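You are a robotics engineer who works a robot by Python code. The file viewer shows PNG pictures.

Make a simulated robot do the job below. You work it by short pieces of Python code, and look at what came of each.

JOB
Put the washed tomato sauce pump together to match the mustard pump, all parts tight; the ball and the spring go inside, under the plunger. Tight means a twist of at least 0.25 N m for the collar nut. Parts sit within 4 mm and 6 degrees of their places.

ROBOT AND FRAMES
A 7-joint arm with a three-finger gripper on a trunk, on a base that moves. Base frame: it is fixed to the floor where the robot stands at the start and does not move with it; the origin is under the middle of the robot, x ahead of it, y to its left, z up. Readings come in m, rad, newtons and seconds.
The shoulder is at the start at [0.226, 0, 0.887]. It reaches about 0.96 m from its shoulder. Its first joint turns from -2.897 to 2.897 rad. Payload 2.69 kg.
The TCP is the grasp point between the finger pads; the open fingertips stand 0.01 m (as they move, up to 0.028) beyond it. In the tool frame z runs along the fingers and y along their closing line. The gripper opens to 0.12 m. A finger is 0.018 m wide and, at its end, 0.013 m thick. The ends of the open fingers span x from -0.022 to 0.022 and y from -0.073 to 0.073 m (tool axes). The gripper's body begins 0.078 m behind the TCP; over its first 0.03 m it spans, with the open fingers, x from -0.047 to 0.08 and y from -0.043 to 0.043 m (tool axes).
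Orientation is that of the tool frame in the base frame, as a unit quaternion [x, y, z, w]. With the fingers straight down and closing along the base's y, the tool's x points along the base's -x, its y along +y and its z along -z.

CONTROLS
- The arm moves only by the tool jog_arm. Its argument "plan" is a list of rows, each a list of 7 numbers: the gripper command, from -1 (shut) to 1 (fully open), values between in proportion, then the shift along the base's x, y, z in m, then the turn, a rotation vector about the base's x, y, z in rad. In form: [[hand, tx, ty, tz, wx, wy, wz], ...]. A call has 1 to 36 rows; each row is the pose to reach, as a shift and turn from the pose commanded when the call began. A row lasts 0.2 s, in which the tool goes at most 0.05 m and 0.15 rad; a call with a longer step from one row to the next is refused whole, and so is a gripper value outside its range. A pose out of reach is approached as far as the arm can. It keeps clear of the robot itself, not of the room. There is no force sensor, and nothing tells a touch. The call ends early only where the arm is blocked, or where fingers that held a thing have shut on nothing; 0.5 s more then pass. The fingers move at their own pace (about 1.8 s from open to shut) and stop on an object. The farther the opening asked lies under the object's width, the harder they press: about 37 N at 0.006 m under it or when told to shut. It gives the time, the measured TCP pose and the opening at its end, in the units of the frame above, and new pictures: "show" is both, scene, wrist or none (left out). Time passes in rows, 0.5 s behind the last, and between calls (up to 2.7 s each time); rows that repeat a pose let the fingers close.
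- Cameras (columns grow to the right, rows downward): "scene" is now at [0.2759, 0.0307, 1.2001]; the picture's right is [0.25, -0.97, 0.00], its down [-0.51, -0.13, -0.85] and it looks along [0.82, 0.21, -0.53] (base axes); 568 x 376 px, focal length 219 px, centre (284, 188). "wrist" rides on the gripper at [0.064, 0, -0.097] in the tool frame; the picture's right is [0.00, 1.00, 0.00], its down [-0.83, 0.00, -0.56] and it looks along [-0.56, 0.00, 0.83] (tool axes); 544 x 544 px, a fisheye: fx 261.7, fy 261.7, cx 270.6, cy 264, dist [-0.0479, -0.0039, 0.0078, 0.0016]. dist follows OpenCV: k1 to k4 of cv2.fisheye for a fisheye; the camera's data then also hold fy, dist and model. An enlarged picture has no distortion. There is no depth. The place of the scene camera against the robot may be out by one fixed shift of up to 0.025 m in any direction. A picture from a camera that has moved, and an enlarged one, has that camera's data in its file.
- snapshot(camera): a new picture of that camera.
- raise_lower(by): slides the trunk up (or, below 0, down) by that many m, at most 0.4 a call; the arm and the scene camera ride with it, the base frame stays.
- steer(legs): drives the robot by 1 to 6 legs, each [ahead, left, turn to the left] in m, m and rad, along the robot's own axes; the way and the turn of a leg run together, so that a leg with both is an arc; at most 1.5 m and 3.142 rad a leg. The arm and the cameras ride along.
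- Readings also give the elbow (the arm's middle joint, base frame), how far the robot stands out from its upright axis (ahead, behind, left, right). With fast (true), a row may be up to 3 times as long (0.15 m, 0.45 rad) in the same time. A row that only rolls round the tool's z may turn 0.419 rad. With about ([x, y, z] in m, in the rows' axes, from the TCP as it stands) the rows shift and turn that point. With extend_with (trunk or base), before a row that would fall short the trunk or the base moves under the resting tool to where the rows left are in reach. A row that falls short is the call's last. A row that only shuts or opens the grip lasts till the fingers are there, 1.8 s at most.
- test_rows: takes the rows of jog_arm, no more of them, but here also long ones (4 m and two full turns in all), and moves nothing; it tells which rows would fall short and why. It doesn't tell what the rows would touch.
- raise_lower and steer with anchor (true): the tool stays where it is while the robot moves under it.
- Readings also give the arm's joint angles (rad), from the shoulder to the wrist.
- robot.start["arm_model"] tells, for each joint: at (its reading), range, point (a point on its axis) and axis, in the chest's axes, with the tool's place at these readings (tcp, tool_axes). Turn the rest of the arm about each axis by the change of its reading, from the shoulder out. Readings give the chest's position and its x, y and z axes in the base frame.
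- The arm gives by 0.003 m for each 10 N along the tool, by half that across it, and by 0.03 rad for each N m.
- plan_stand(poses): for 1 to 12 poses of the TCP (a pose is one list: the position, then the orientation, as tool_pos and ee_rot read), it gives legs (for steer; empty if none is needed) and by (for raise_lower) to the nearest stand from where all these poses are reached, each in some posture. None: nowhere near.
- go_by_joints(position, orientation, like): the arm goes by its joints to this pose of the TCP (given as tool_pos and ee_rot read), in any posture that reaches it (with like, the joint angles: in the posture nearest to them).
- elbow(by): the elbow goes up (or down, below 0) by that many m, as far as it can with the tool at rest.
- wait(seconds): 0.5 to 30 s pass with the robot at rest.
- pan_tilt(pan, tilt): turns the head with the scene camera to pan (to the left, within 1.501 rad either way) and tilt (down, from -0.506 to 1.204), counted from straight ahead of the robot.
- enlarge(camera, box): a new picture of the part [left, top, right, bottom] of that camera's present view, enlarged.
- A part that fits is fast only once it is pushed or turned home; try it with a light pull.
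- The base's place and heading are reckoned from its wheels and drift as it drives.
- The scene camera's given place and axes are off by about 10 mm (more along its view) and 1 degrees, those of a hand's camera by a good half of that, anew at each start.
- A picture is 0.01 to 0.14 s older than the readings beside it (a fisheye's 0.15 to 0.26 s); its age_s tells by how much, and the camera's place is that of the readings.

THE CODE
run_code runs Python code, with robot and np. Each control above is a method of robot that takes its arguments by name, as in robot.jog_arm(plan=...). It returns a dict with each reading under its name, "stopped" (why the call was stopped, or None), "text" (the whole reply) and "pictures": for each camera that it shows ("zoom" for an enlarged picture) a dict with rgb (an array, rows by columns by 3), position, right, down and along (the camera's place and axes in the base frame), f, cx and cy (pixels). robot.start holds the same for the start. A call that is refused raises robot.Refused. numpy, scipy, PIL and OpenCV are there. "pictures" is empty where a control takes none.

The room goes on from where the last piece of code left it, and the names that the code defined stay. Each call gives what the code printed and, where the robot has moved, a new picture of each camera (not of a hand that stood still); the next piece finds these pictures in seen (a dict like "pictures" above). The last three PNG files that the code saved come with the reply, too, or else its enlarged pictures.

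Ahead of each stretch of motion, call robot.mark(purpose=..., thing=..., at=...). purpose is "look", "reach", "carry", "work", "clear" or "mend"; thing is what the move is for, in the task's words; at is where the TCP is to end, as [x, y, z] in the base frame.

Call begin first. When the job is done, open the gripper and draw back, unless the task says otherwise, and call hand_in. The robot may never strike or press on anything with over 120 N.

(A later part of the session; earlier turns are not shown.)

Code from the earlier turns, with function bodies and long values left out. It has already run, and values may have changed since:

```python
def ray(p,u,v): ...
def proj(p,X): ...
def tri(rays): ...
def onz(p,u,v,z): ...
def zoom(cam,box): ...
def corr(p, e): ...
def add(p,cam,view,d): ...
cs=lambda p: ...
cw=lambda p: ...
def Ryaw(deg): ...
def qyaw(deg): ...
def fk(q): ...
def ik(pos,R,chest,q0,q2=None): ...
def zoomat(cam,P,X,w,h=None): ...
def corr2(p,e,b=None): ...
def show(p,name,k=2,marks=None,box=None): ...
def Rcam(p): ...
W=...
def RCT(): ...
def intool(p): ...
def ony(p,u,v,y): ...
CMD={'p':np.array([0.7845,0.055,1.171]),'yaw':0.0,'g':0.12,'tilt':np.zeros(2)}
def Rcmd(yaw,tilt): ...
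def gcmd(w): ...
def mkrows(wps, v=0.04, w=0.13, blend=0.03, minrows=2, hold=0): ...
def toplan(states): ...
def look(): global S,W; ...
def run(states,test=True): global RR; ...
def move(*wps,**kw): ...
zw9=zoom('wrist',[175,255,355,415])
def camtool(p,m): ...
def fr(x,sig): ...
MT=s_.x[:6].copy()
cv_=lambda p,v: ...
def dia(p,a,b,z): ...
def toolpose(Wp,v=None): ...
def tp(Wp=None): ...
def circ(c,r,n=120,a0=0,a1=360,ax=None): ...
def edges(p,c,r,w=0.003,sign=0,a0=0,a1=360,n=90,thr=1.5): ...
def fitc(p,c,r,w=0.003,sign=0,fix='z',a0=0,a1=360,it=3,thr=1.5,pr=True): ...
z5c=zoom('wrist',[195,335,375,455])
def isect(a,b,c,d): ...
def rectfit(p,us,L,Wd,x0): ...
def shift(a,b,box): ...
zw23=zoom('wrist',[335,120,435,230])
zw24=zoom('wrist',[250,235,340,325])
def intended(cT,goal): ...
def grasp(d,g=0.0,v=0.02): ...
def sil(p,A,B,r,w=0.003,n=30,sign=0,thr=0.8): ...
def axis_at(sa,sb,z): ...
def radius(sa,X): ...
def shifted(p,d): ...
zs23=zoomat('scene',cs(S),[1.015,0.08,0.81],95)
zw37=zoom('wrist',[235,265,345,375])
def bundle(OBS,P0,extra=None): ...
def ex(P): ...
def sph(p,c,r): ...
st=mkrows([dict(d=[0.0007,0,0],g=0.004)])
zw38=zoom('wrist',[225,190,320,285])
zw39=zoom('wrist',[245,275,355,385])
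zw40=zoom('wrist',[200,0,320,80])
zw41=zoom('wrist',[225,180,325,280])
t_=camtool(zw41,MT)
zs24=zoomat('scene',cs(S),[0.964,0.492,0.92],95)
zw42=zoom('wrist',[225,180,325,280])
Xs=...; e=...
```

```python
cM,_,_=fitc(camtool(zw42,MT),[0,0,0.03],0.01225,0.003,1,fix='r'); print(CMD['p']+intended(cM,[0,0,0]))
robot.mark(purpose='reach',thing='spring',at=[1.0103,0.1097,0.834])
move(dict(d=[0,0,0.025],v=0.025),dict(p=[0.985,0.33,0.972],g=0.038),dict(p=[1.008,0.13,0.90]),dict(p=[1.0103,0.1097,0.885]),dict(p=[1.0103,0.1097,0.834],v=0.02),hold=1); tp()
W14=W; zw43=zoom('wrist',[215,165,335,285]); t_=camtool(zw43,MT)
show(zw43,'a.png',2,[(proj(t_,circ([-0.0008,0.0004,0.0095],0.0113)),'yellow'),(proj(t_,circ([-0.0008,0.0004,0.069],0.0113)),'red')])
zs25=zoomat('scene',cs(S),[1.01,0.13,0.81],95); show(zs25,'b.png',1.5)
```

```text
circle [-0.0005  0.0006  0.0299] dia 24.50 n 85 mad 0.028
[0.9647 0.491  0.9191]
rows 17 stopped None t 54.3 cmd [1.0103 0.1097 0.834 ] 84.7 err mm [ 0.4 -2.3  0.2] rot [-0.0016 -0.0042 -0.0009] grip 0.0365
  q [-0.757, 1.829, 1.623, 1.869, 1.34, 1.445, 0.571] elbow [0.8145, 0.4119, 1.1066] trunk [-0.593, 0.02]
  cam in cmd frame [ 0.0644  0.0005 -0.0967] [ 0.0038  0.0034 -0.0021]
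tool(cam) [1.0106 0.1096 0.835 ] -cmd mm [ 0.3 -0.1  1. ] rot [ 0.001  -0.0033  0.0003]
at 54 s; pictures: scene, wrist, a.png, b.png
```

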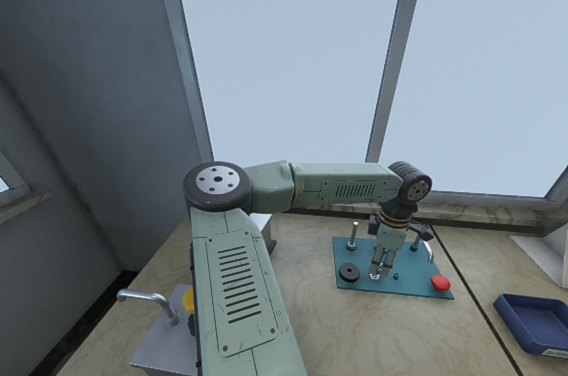

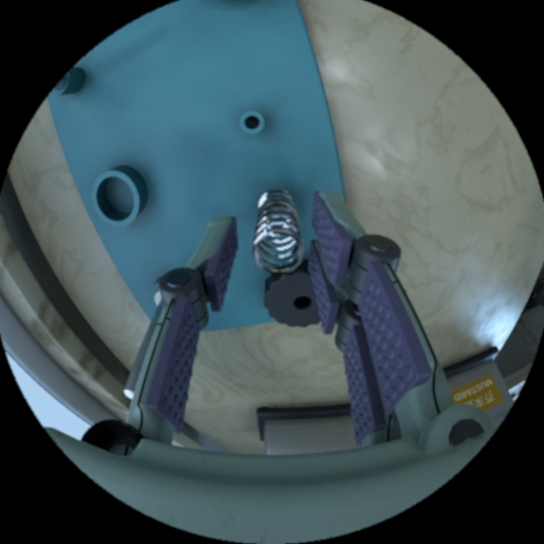

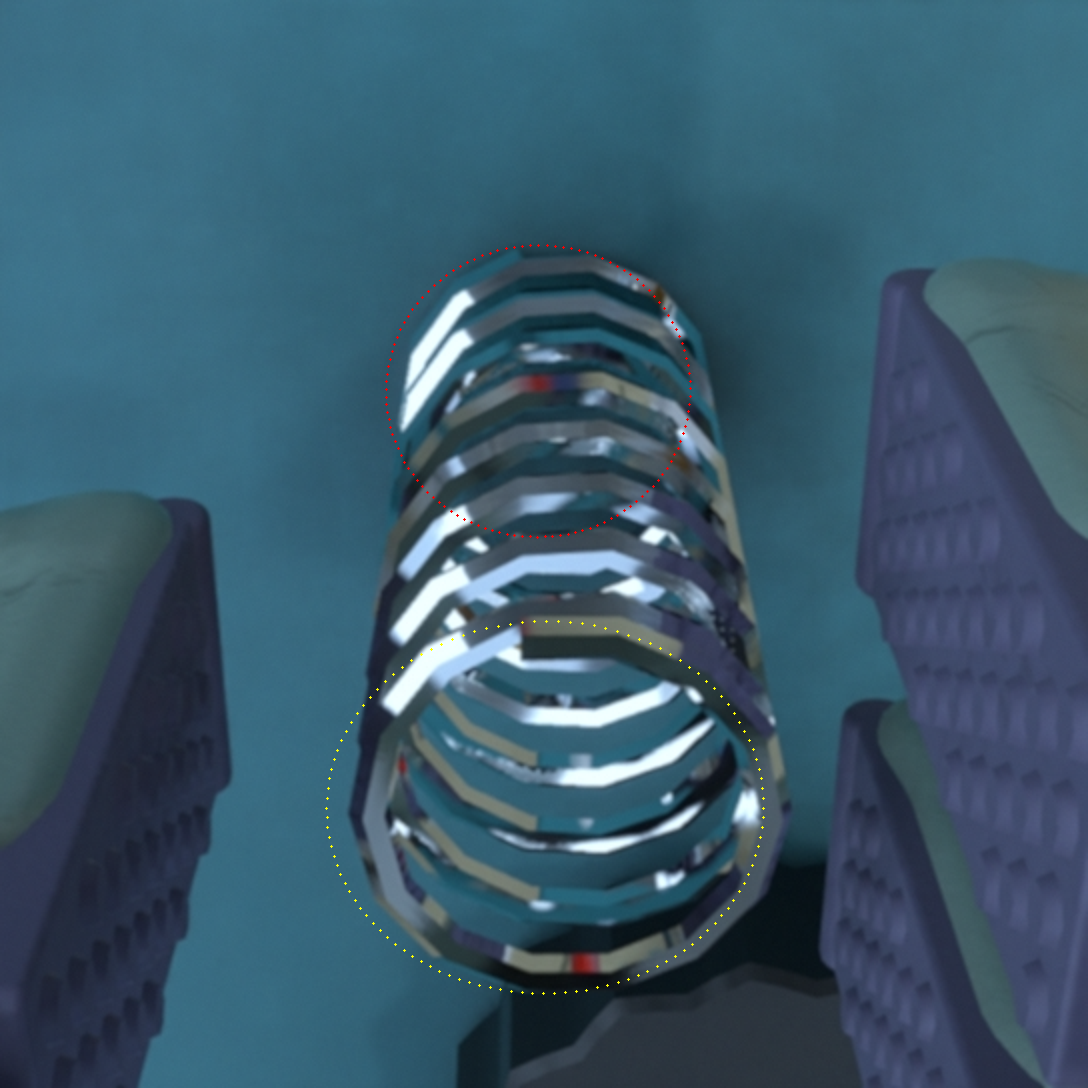

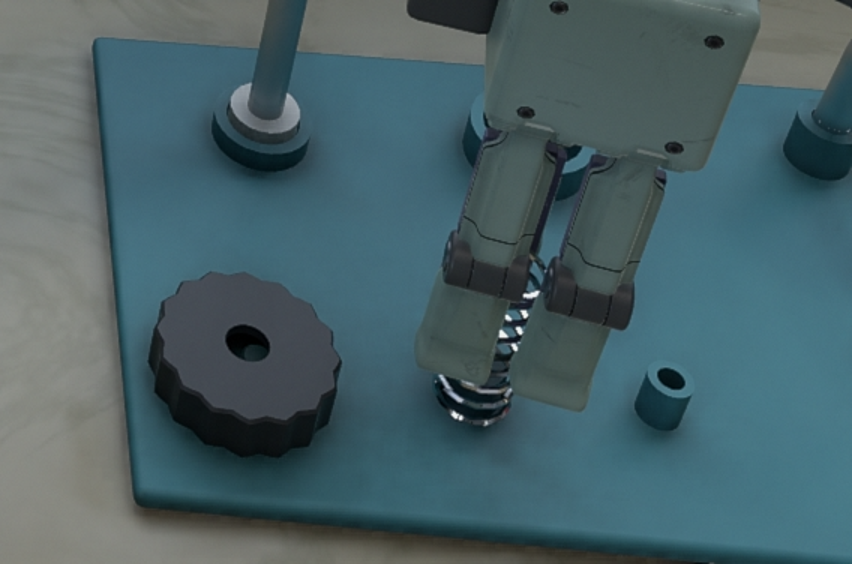

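```python
st=mkrows([dict(d=[-0.0012,0,0],g=0.017)],hold=1); r=run(st)
if 0.0185<r['grip_width']<0.024:
    robot.mark(purpose='carry',thing='spring',at=[0.965,0.4905,0.95])
    move(dict(d=[0,0,0.025],v=0.015),dict(d=[0,0.003,0.05]),dict(p=[0.99,0.27,1.0]),dict(p=[0.965,0.4905,1.012]),dict(p=[0.965,0.4905,0.996],v=0.015),hold=1); tp()
    zw44=zoom('wrist',[215,165,335,285]); t_=camtool(zw44,MT)
    show(zw44,'a.png',2,[(proj(t_,circ([-0.0008,0.0004,0.0095],0.0113)),'yellow'),(proj(t_,circ([-0.0008,0.0004,0.069],0.0113)),'red'),(proj(t_,circ([-0.0008,0.0004,0.077],0.01225)),'lime')])
    zs26=zoomat('scene',cs(S),[0.964,0.492,0.935],95); show(zs26,'b.png',2)
```

```text
rows 3 stopped None t 55.7 cmd [1.0091 0.1097 0.834 ] 84.7 err mm [-1.  -1.6 -0.6] rot [-0.0016 -0.0042 -0.0009] grip 0.0214
  q [-0.757, 1.829, 1.623, 1.874, 1.342, 1.443, 0.567] elbow [0.8133, 0.4118, 1.1081] trunk [-0.593, 0.02]
  cam in cmd frame [ 0.065  -0.0006 -0.0948] [ 0.0045  0.0022 -0.0021]
rows 17 stopped None t 59.2 cmd [0.965  0.4905 0.996 ] 84.7 err mm [-1.1 -0.6  0.5] rot [-0.0013  0.0015 -0.0037] grip 0.0214
  q [-1.426, 1.847, 1.285, 1.567, 1.286, 1.847, 1.442] elbow [0.6203, 0.5364, 1.123] trunk [-0.593, 0.02]
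  cam in cmd frame [ 0.0635  0.0011 -0.097 ] [ 0.0007  0.0037 -0.0029]
tool(cam) [0.9644 0.4914 0.9973] -cmd mm [-0.6  0.9  1.3] rot [ 0.001  -0.0002  0.0011]
at 59 s; pictures: scene, wrist, a.png, b.png
```

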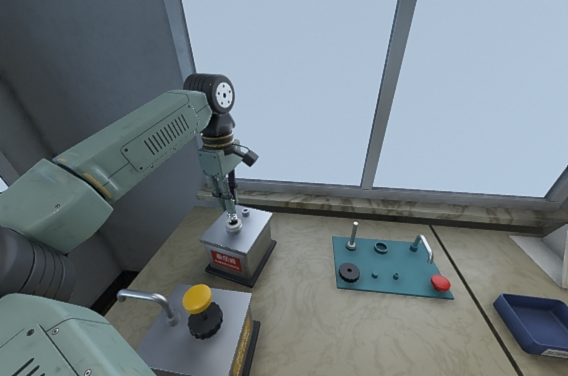

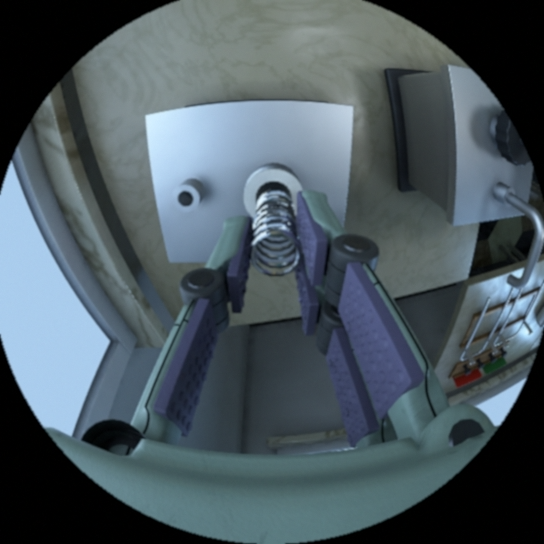

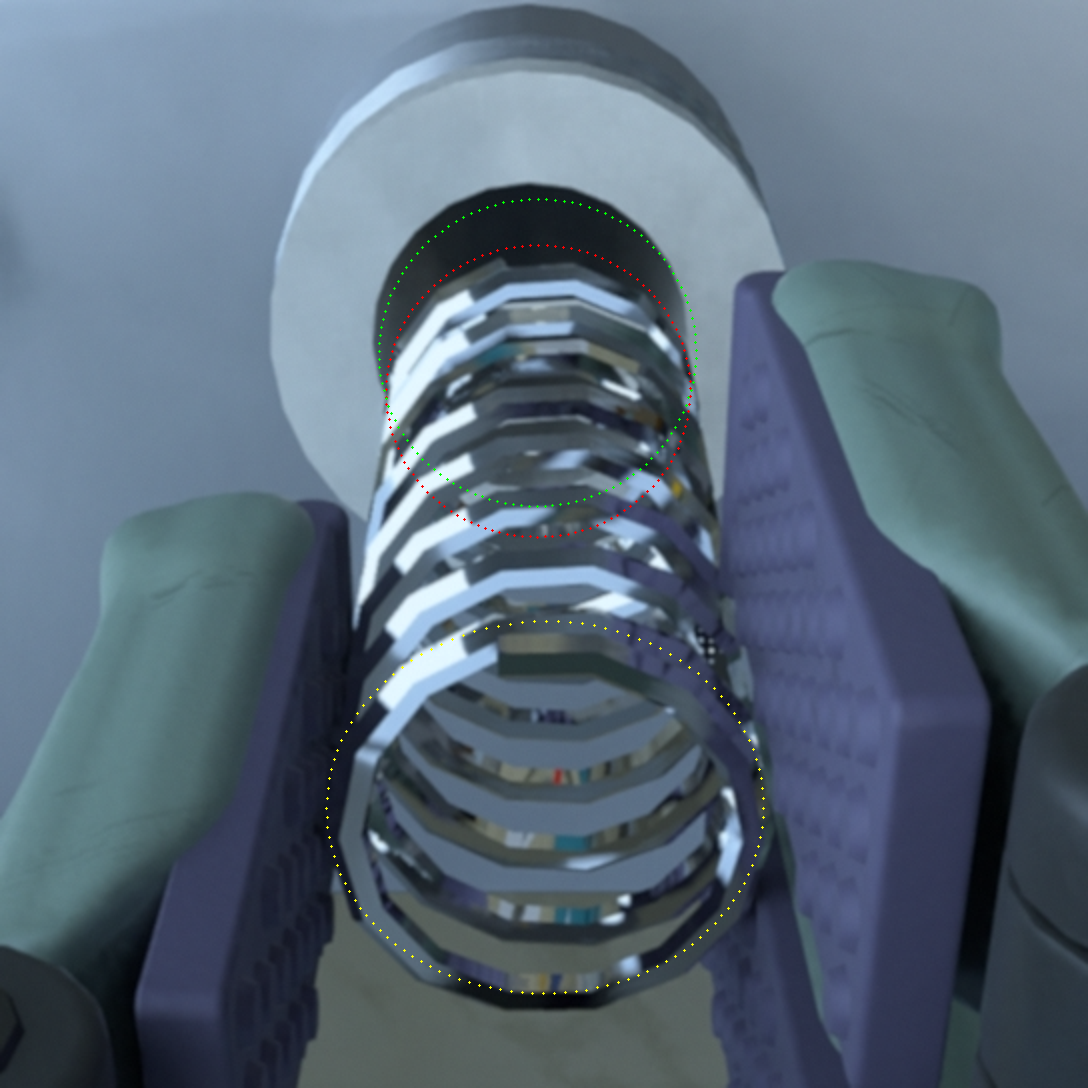

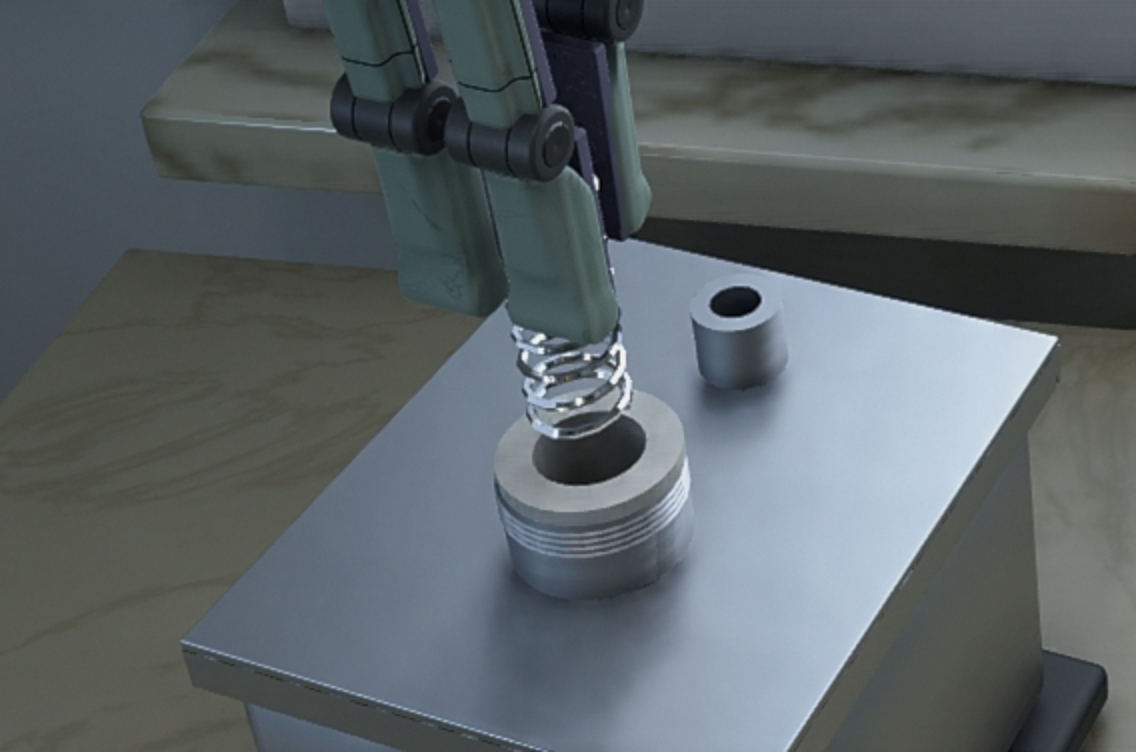

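```python
r=move(dict(d=[0.0008,-0.001,-0.005],v=0.008),dict(d=[0,0,-0.012],v=0.008))
if r['tool_pos'][2]-CMD['p'][2]<0.003:
    move(dict(p=[CMD['p'][0]-0.0003,CMD['p'][1]+0.0003,0.9505],v=0.015),hold=1); tp()
zw45=zoom('wrist',[215,165,335,285]); t_=camtool(zw45,MT)
show(zw45,'a.png',1.5,[(proj(t_,circ([-0.0008,0.0004,0.0095],0.0113)),'yellow')])
zs27=zoomat('scene',cs(S),[0.964,0.492,0.935],95); show(zs27,'b.png',1.5)
```

```text
rows 4 stopped None t 60.4 cmd [0.9658 0.4895 0.979 ] 84.7 err mm [-2.  -1.6  6.9] rot [ 0.0027 -0.003  -0.0051] grip 0.0214
  q [-1.442, 1.883, 1.349, 1.588, 1.25, 1.773, 1.449] elbow [0.6152, 0.5351, 1.1359] trunk [-0.593, 0.02]
  cam in cmd frame [ 0.0636  0.0006 -0.1019] [ 0.0029 -0.0016 -0.0011]
at 60 s; pictures: scene, wrist, a.png, b.png
```

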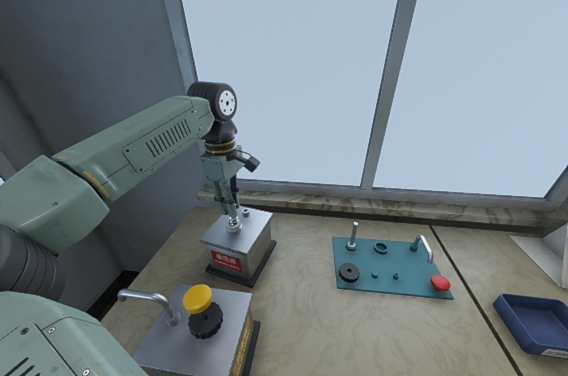

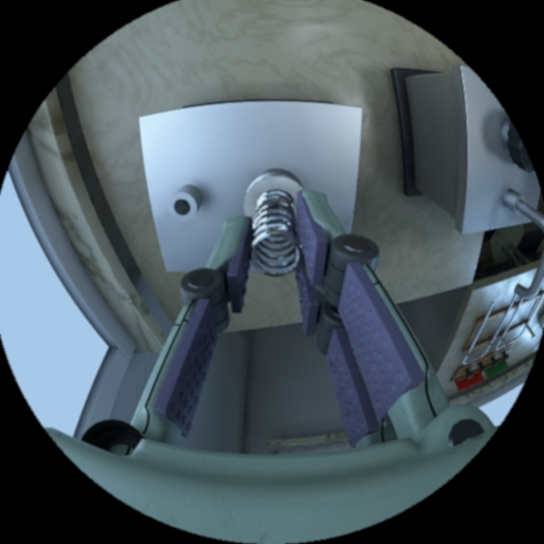

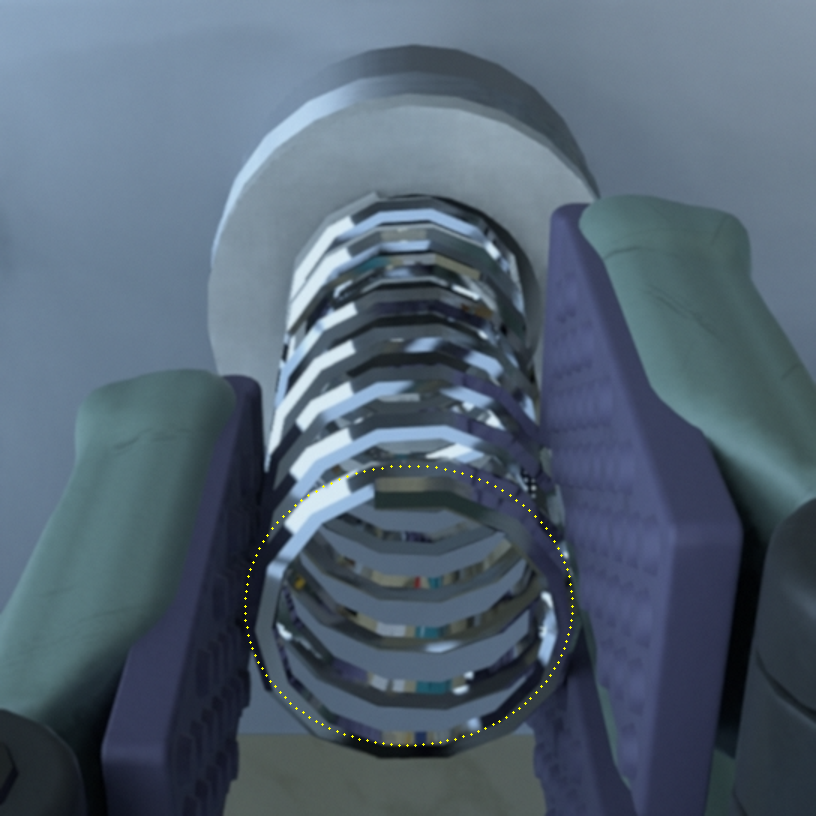

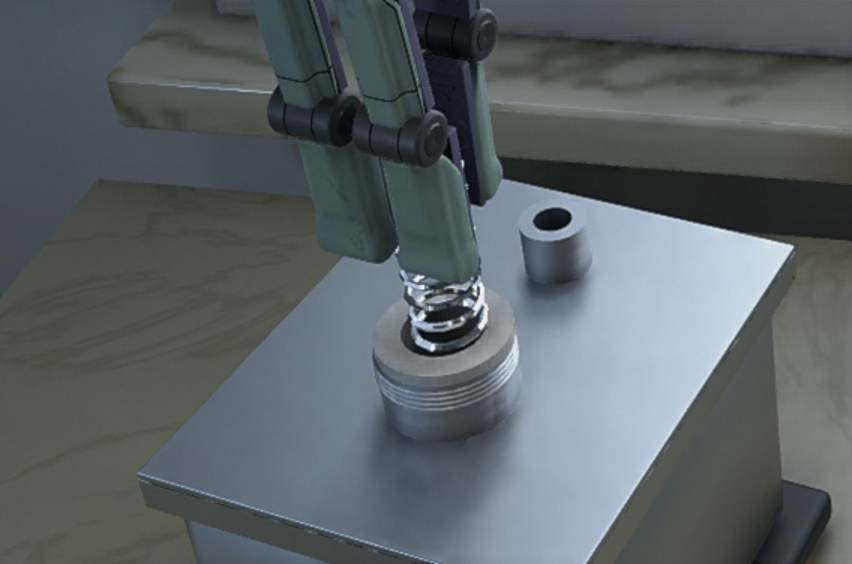

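```python
cF,_,_=fitc(t_,[-0.002,0.001,0.066],0.0204,0.002,0,fix='zr',a0=-100,a1=50)
robot.mark(purpose='mend',thing='spring',at=[0.965,0.4908,0.98])
r=move(dict(d=[0,0,0.008],v=0.008),dict(d=[-0.0008,0.0013,0],v=0.0015),dict(d=[0,0,-0.006],v=0.004),hold=1); tp()
zw45=zoom('wrist',[215,165,335,285]); t_=camtool(zw45,MT)
show(zw45,'a.png',1.5,[(proj(t_,circ([-0.0008,0.0004,0.0095],0.0113)),'yellow')])
zs27=zoomat('scene',cs(S),[0.964,0.492,0.935],95); show(zs27,'b.png',1.5)
```

```text
circle [-0.0009  0.0016  0.066 ] dia 40.80 n 89 mad 0.077
rows 7 stopped None t 62.0 cmd [0.965  0.4908 0.981 ] 84.7 err mm [-0.2 -2.3 -0.8] rot [-0.0013  0.0015 -0.0051] grip 0.0214
  q [-1.443, 1.878, 1.353, 1.592, 1.253, 1.772, 1.449] elbow [0.6165, 0.5344, 1.1334] trunk [-0.593, 0.02]
  cam in cmd frame [ 0.0644 -0.0015 -0.0946] [-0.0003  0.003   0.0009]
tool(cam) [0.967  0.4906 0.98  ] -cmd mm [ 2.  -0.2 -1. ] rot [ 0.0018  0.0007 -0.0026]
at 62 s; pictures: scene, wrist, a.png, b.png
```

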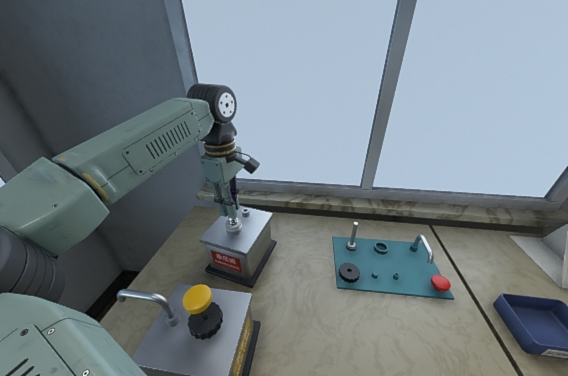

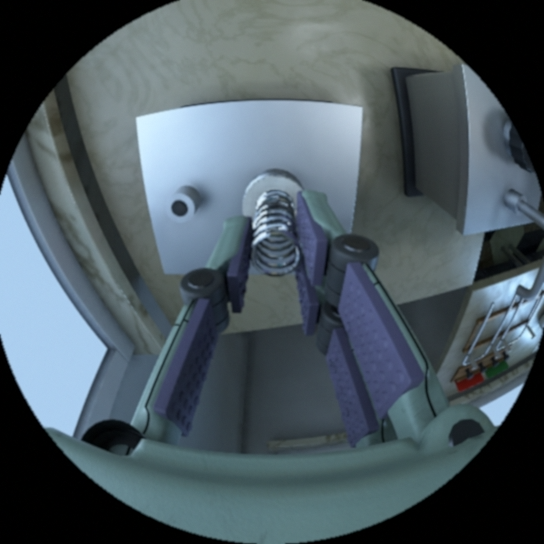

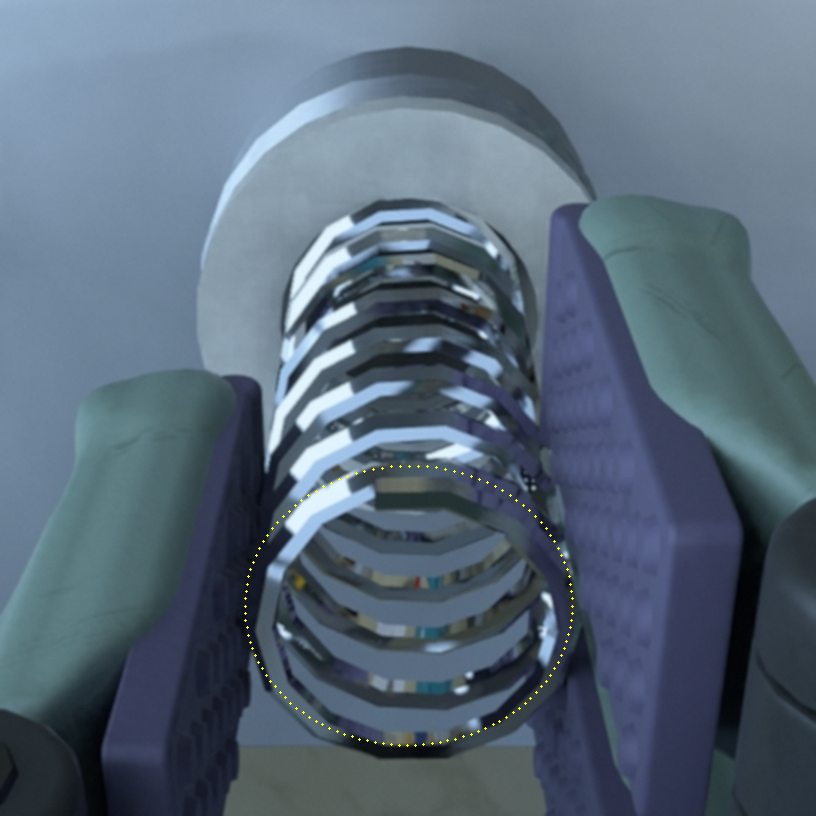

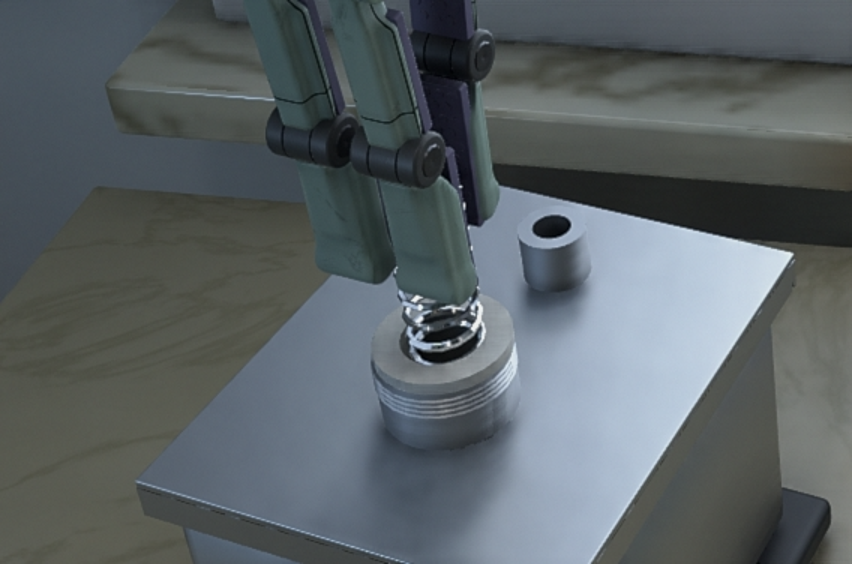

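```python
robot.mark(purpose='carry',thing='spring',at=[0.965,0.491,0.951])
r=move(dict(p=[0.9648,0.491,0.951],v=0.015))
if r['tool_pos'][2]-CMD['p'][2]<0.003:
    robot.mark(purpose='clear',thing='spring',at=[0.965,0.491,0.951])
    op=mkrows([dict(g=0.03)])[-1]; run(np.array([op,op]))
zw46=zoom('wrist',[215,165,335,285]); cM,_,_=fitc(camtool(zw46,MT),[0,0,0.031],0.01225,0.003,1,fix='r'); print(CMD['p']+intended(cM,[0,0,0]))
a=cv_(zw24,'w10'); print('piston',[dia(a,(195,108),(322,108),z) for z in (0.775,0.78)],'rod',dia(a,(257,441),(345,441),0.8645))
X,e=tri([ray(a,258.5,108),ray(cv_(zw9,'w4'),404.5,254),ray(cv_(zs23,'s13'),95/1.5,81/1.5)]); print(X,e)
```

```text
rows 4 stopped None t 63.3 cmd [0.9648 0.491  0.951 ] 84.7 err mm [-0.7 -1.2  0.6] rot [-0.0015 -0.0013 -0.0051] grip 0.0214
  q [-1.456, 1.841, 1.384, 1.634, 1.286, 1.731, 1.436] elbow [0.6121, 0.5365, 1.1206] trunk [-0.593, 0.02]
  cam in cmd frame [ 0.066   0.0004 -0.0976] [ 0.      0.0021 -0.0007]
rows 2 stopped None t 64.0 cmd [0.9648 0.491  0.951 ] 84.7 err mm [-0.6 -1.1  0.4] rot [-0.0015 -0.0013 -0.0051] grip 0.0299
  q [-1.456, 1.841, 1.384, 1.634, 1.286, 1.731, 1.436] elbow [0.6121, 0.539, 1.1199] trunk [-0.593, 0.02]
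  cam in cmd frame [ 0.0659  0.0003 -0.0974] [-0.0001  0.0023 -0.0006]
circle [-0.0005  0.0007  0.0326] dia 24.50 n 90 mad 0.027
[0.9642 0.4916 0.9184]
piston [np.float64(0.023902495351544695), np.float64(0.023409503951603787)] rod 0.012229888355284978
[1.1023 0.174  0.7789] [np.float64(0.000580073450742643), np.float64(0.00034373586590826736), np.float64(0.00030525060579837286)]
at 64 s; pictures: scene, wrist, 263_zoom.png
```

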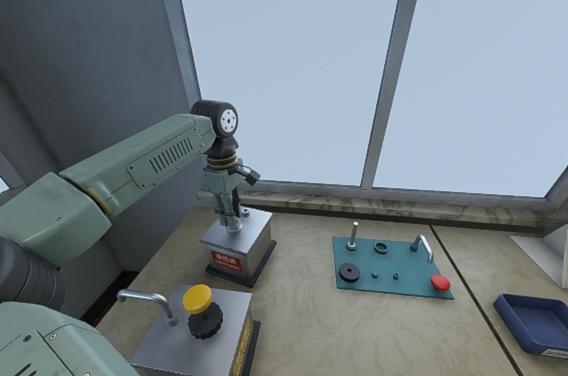

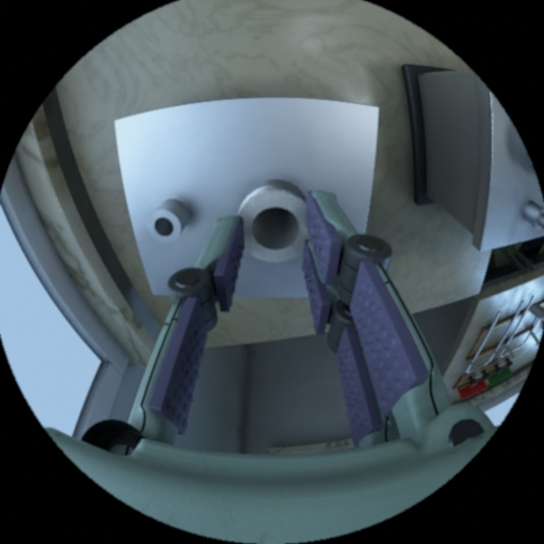

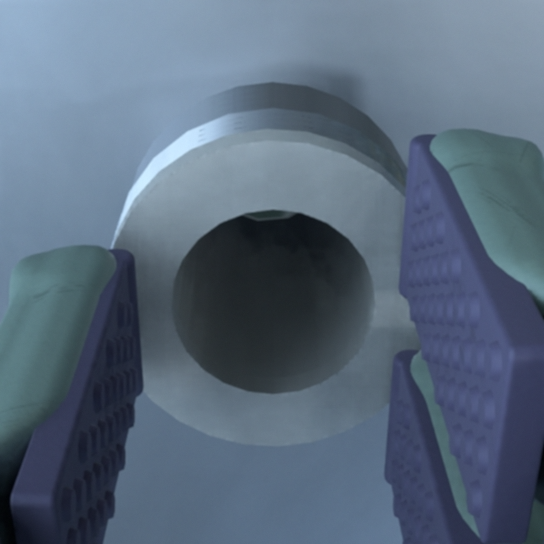

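```python
robot.mark(purpose='reach',thing='plunger',at=[1.1017,0.174,0.869])
move(dict(d=[0,0,0.025],v=0.025),dict(p=[1.03,0.34,0.975],g=0.026),dict(p=[1.099,0.18,0.93]),dict(p=[1.1017,0.174,0.915]),dict(p=[1.1017,0.174,0.869],v=0.02),hold=1); tp()
W15=W; zw47=zoom('wrist',[205,145,345,285]); t_=camtool(zw47,MT)
show(zw47,'a.png',2,[(proj(t_,circ([-0.0008,0.0004,0.0045],0.006)),'yellow'),(proj(t_,circ([-0.0008,0.0004,0.090],0.01175)),'red')])
zs28=zoomat('scene',cs(S),[1.1,0.17,0.83],95); show(zs28,'b.png',1.5)
```

```text
rows 15 stopped None t 67.3 cmd [1.1017 0.174  0.869 ] 84.7 err mm [ 0.5 -0.9  1.4] rot [-0.0016 -0.0042 -0.0037] grip 0.0268
  q [-0.724, 1.806, 1.593, 1.511, 1.335, 1.56, 0.881] elbow [0.8212, 0.401, 1.1001] trunk [-0.593, 0.02]
  cam in cmd frame [ 0.0633 -0.0003 -0.0965] [ 0.0027  0.0021 -0.0016]
tool(cam) [1.1028 0.1751 0.8699] -cmd mm [1.1 1.1 0.9] rot [ 0.0024 -0.0023 -0.0002]
at 67 s; pictures: scene, wrist, a.png, b.png
```

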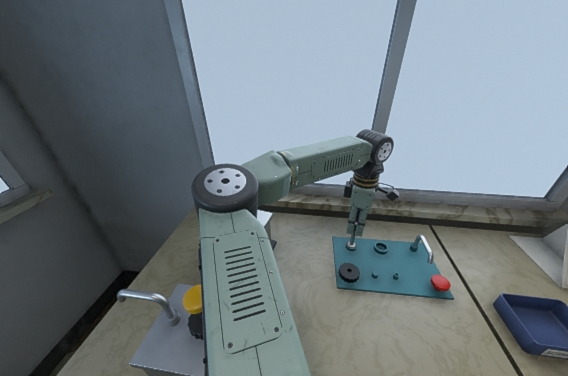

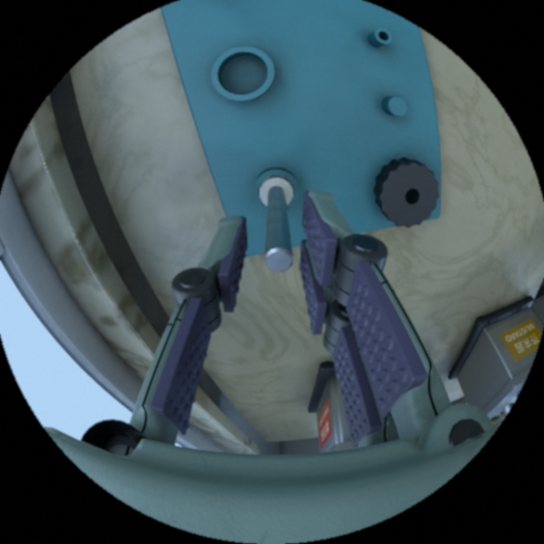

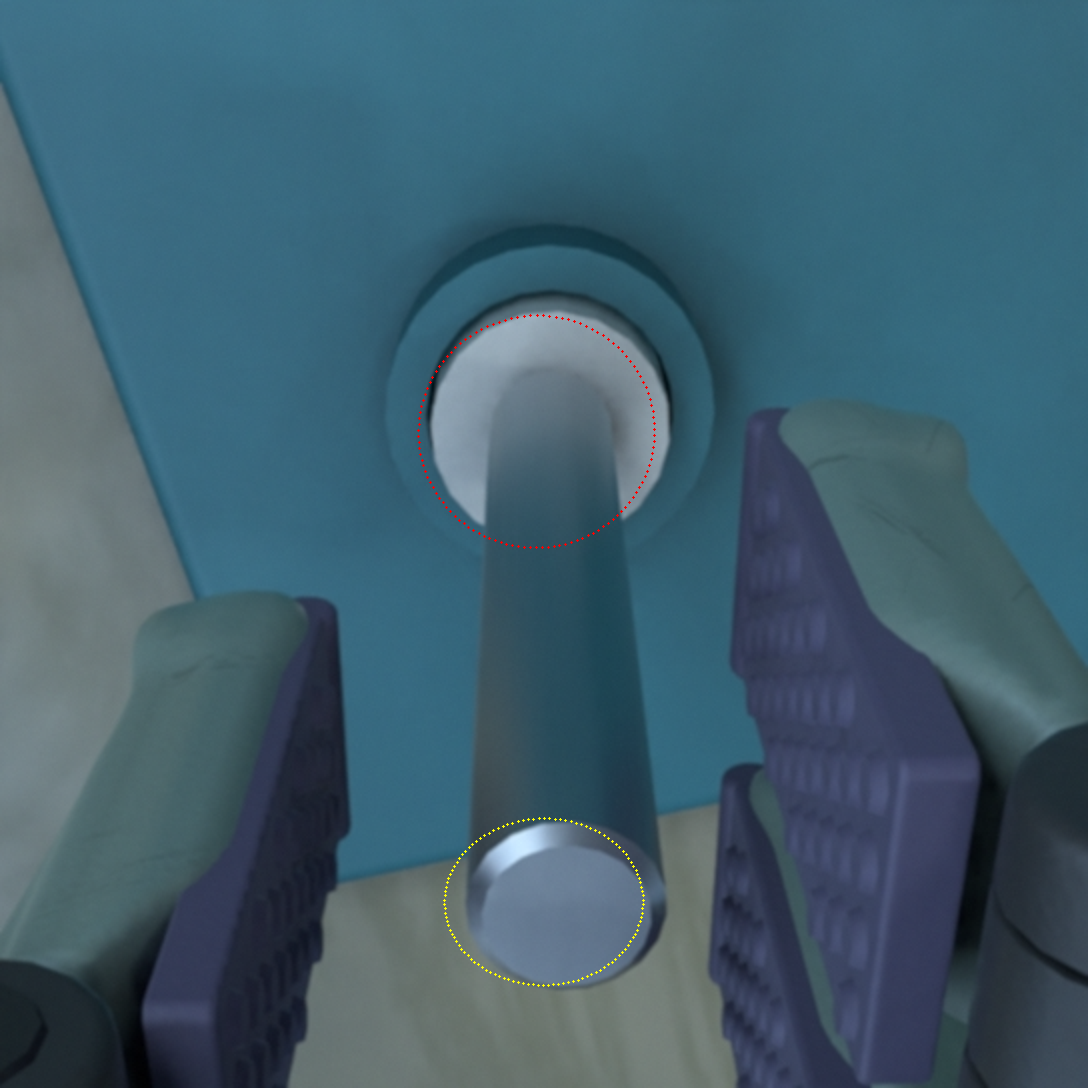

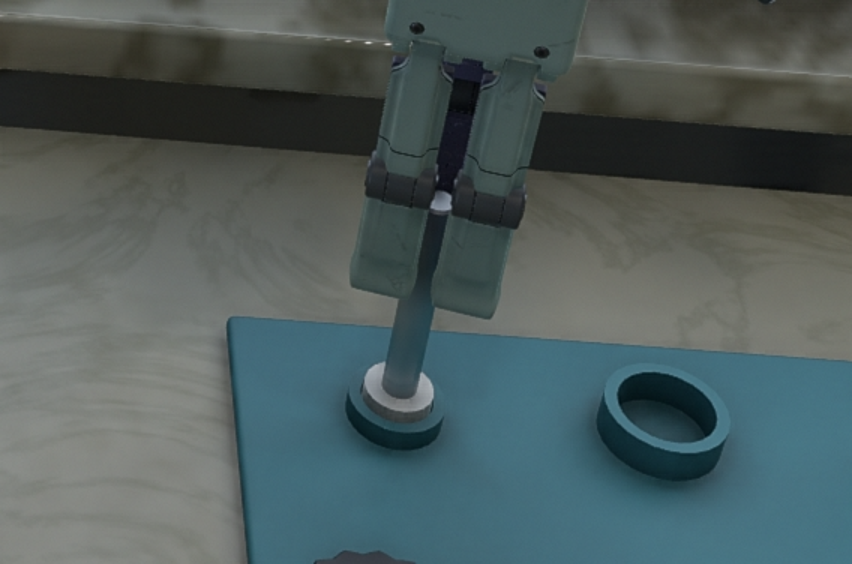

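```python
zw48=zoom('wrist',[360,145,455,240])
st=mkrows([dict(d=[-0.0009,0,0],g=0.004)],hold=1); r=run(st)
if 0.008<r['grip_width']<0.014:
    robot.mark(purpose='carry',thing='plunger',at=[0.965,0.491,0.968])
    move(dict(d=[0,0,0.025],v=0.015),dict(d=[-0.005,0.01,0.05]),dict(p=[1.04,0.32,1.04]),dict(p=[0.965,0.491,1.045]),dict(p=[0.965,0.491,1.028],v=0.012),hold=2); tp()
    zw49=zoom('wrist',[222,140,322,240]); t_=camtool(zw49,MT)
    show(zw49,'a.png',2,[(proj(t_,circ([-0.0008,0.0004,0.090],0.01175)),'red'),(proj(t_,circ([-0.0008,0.0004,0.109],0.01225)),'lime')])
    zs29=zoomat('scene',cs(S),[0.964,0.492,0.945],95); show(zs29,'b.png',2)
```

```text
rows 3 stopped None t 69.1 cmd [1.1008 0.174  0.869 ] 84.7 err mm [ 1.4 -1.2  0.7] rot [-0.0016 -0.0042 -0.0037] grip 0.0103
  q [-0.726, 1.806, 1.593, 1.517, 1.337, 1.559, 0.878] elbow [0.8212, 0.4023, 1.0974] trunk [-0.593, 0.02]
  cam in cmd frame [ 0.0641  0.0002 -0.0964] [ 0.0016 -0.0003 -0.0013]
rows 17 stopped None t 72.6 cmd [0.965 0.491 1.028] 84.7 err mm [ 0.5 -1.   0.3] rot [-0.0001 -0.0028 -0.0037] grip 0.0103
  q [-1.415, 1.92, 1.285, 1.508, 1.225, 1.859, 1.47] elbow [0.6202, 0.5257, 1.1493] trunk [-0.593, 0.02]
  cam in cmd frame [ 0.0646  0.0007 -0.0964] [ 0.0023  0.0035 -0.0005]
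tool(cam) [0.965  0.4907 1.0287] -cmd mm [ 0.  -0.3  0.7] rot [ 0.0011 -0.0018 -0.0013]
at 73 s; pictures: scene, wrist, a.png, b.png
```

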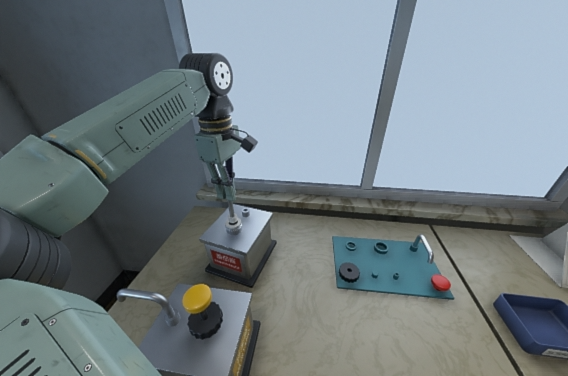

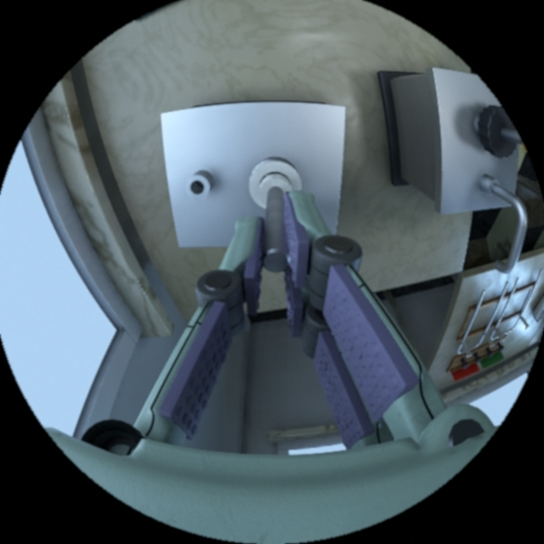

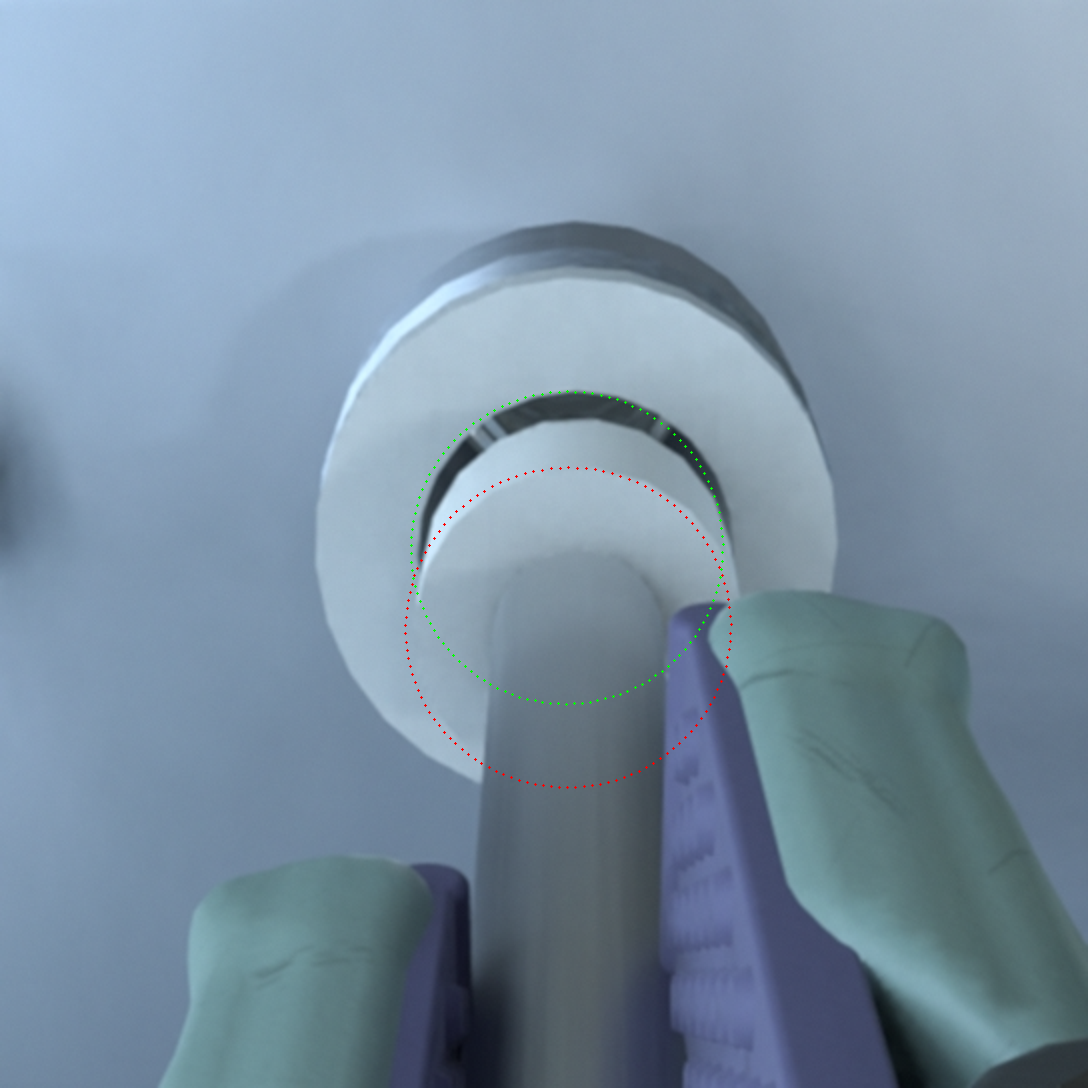

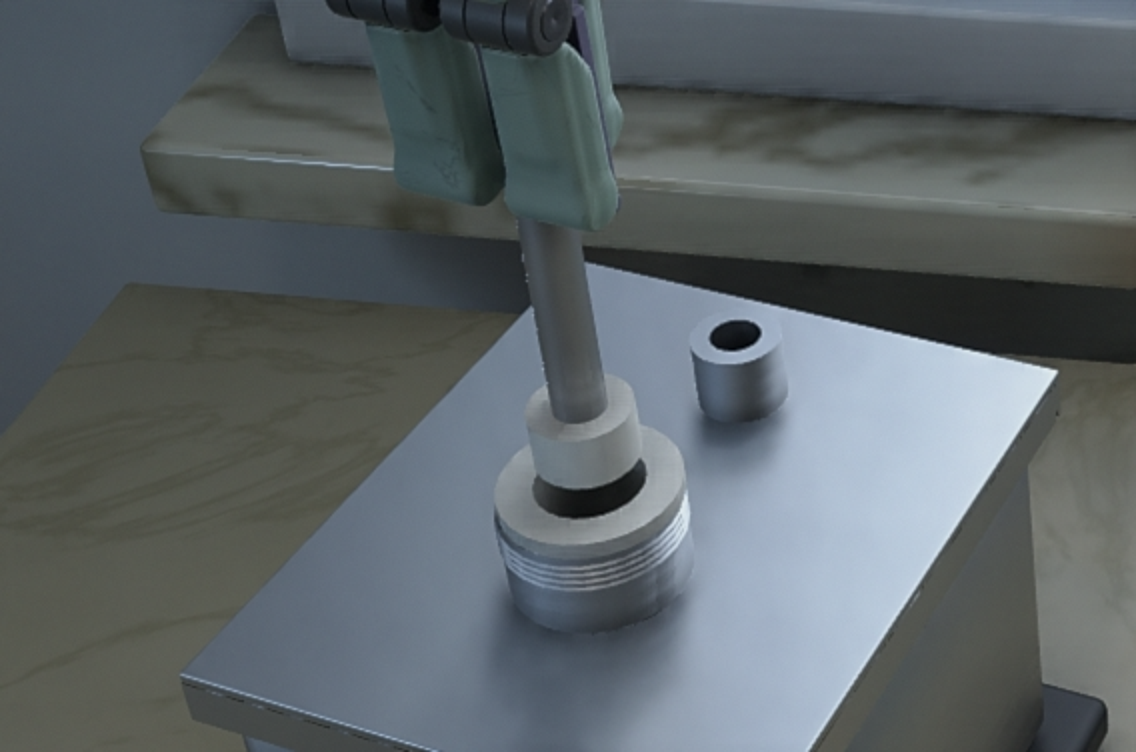

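```python
def camcmd(p,C=None):
    C=C or CMD; q=camtool(p,MT); R=Rcmd(C['yaw'],C['tilt']); q['position']=C['p']+R@q['position']
    for k in('right','down','along'): q[k]=R@q[k]
    return q
a=camcmd(zw49); b=cs(zs29); M0=[0.9645,0.4915,0.9188]
cW,_,_=fitc(a,M0,0.01225,0.001,1,fix='zr',a0=-160,a1=-20); fitc(a,M0,0.0204,0.001,-1,fix='z',a0=-15,a1=60)
cS,_,_=fitc(b,M0,0.01225,0.004,1,fix='zr',a0=140,a1=300); cS,_,_=fitc(b,cS,0.01225,0.001,1,fix='zr',a0=140,a1=300)
b=shifted(b,cW-cS)
pW,_,_=fitc(a,cW+[0,0,0.006],0.01175,0.0008,-1,fix='zr',a0=-160,a1=-20)
pS,_,_=fitc(b,cW+[0,0,0.007],0.01175,0.0015,-1,fix='zr',a0=145,a1=295)
o1,o2=a['position'],b['position']; X,e=tri([(o1,(pW-o1)/np.linalg.norm(pW-o1)),(o2,(pS-o2)/np.linalg.norm(pS-o2))]); print((X-cW)*1000,e)
sa=sil(a,cW+[0,0,0.03],cW+[0,0,0.06],0.006,0.0015); sb=sil(b,cW+[0,0,0.03],cW+[0,0,0.065],0.006,0.002); print(sa['n'],sb['n'])
for z in (0.926,0.96,0.99): X=axis_at(sa,sb,z); print(X,(X-cW)*1000,radius(sa,X),radius(sb,X))
show(zs29,'b.png',4,[(proj(b,circ(cW,0.01225,40)),'lime'),(proj(b,circ(pS,0.01175,40)),'red')],box=(230,170,360,300))
```

```text
circle [0.964  0.492  0.9188] dia 24.50 n 90 mad 0.022
circle [0.9641 0.4921 0.9188] dia 40.68 n 90 mad 0.024
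circle [0.9627 0.491  0.9188] dia 24.50 n 90 mad 0.018
circle [0.9627 0.491  0.9188] dia 24.50 n 90 mad 0.049
circle [0.9639 0.4919 0.9248] dia 23.50 n 90 mad 0.037
circle [0.9651 0.4918 0.9258] dia 23.50 n 81 mad 0.045
[-0.0698 -0.8098  8.1229] [np.float64(0.00011371228081433465), np.float64(0.00011371228081416426)]
[30, 30] [29, 29]
[0.9633 0.4906 0.926 ] [-0.6618 -1.3996  7.2   ] 0.006455948590969252 0.005693005122836357
[0.9643 0.4911 0.96  ] [ 0.2572 -0.9001 41.2   ] 0.005792209032652219 0.00592874483722747
[0.9651 0.4915 0.99  ] [ 1.0681 -0.4593 71.2   ] 0.005206556481196008 0.006136750467572563
at 73 s; pictures: b.png
```

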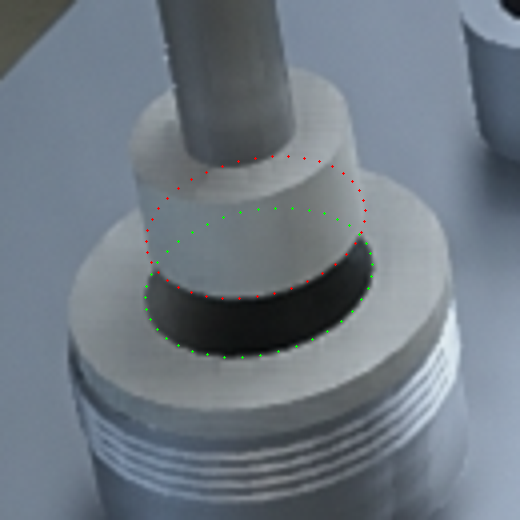

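```python
move(dict(d=[0.0001,0.0007,-0.0068],v=0.006),hold=1)
def pist(gap):
    global zw49,zs29
    zw49=zoom('wrist',[222,140,322,240]); zs29=zoomat('scene',cs(S),[0.964,0.492,0.945],95)
    a=camcmd(zw49); b=cs(zs29); M0=[0.964,0.492,0.9188]
    cW,_,_=fitc(a,M0,0.0204,0.0012,-1,fix='zr',a0=-15,a1=60)
    cS=np.array([0.9627,0.491,0.9188]); cS,_,_=fitc(b,cS,0.01225,0.001,1,fix='zr',a0=170,a1=270); b=shifted(b,cW-cS)
    fitc(a,cW,0.01225,0.0005,1,fix='zr',a0=-150,a1=-30)
    pW,_,_=fitc(a,cW+[0,0,gap],0.01175,0.0008,-1,fix='zr',a0=-150,a1=-30); print((pW-cW)*1000)
    show(zw49,'a.png',3,box=(150,130,430,410)); show(zs29,'b.png',4,box=(230,170,360,300))
pist(0.0013)
```

```text
rows 4 stopped None t 73.5 cmd [0.9651 0.4917 1.0212] 84.7 err mm [ 1.1 -0.8  0.8] rot [-0.0016 -0.0042 -0.0037] grip 0.0103
  q [-1.421, 1.911, 1.29, 1.517, 1.232, 1.85, 1.47] elbow [0.6207, 0.5244, 1.1455] trunk [-0.593, 0.02]
  cam in cmd frame [ 0.0647 -0.0004 -0.0962] [ 0.004   0.0017 -0.0002]
circle [0.9639 0.4911 0.9188] dia 40.80 n 90 mad 0.024
circle [0.9628 0.491  0.9188] dia 24.50 n 90 mad 0.049
circle [0.964  0.4912 0.9188] dia 24.50 n 90 mad 0.000
circle [0.964  0.4921 0.9201] dia 23.50 n 90 mad 0.027
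[0.1059 1.0274 1.3   ]
at 74 s; pictures: scene, wrist, a.png, b.png
```

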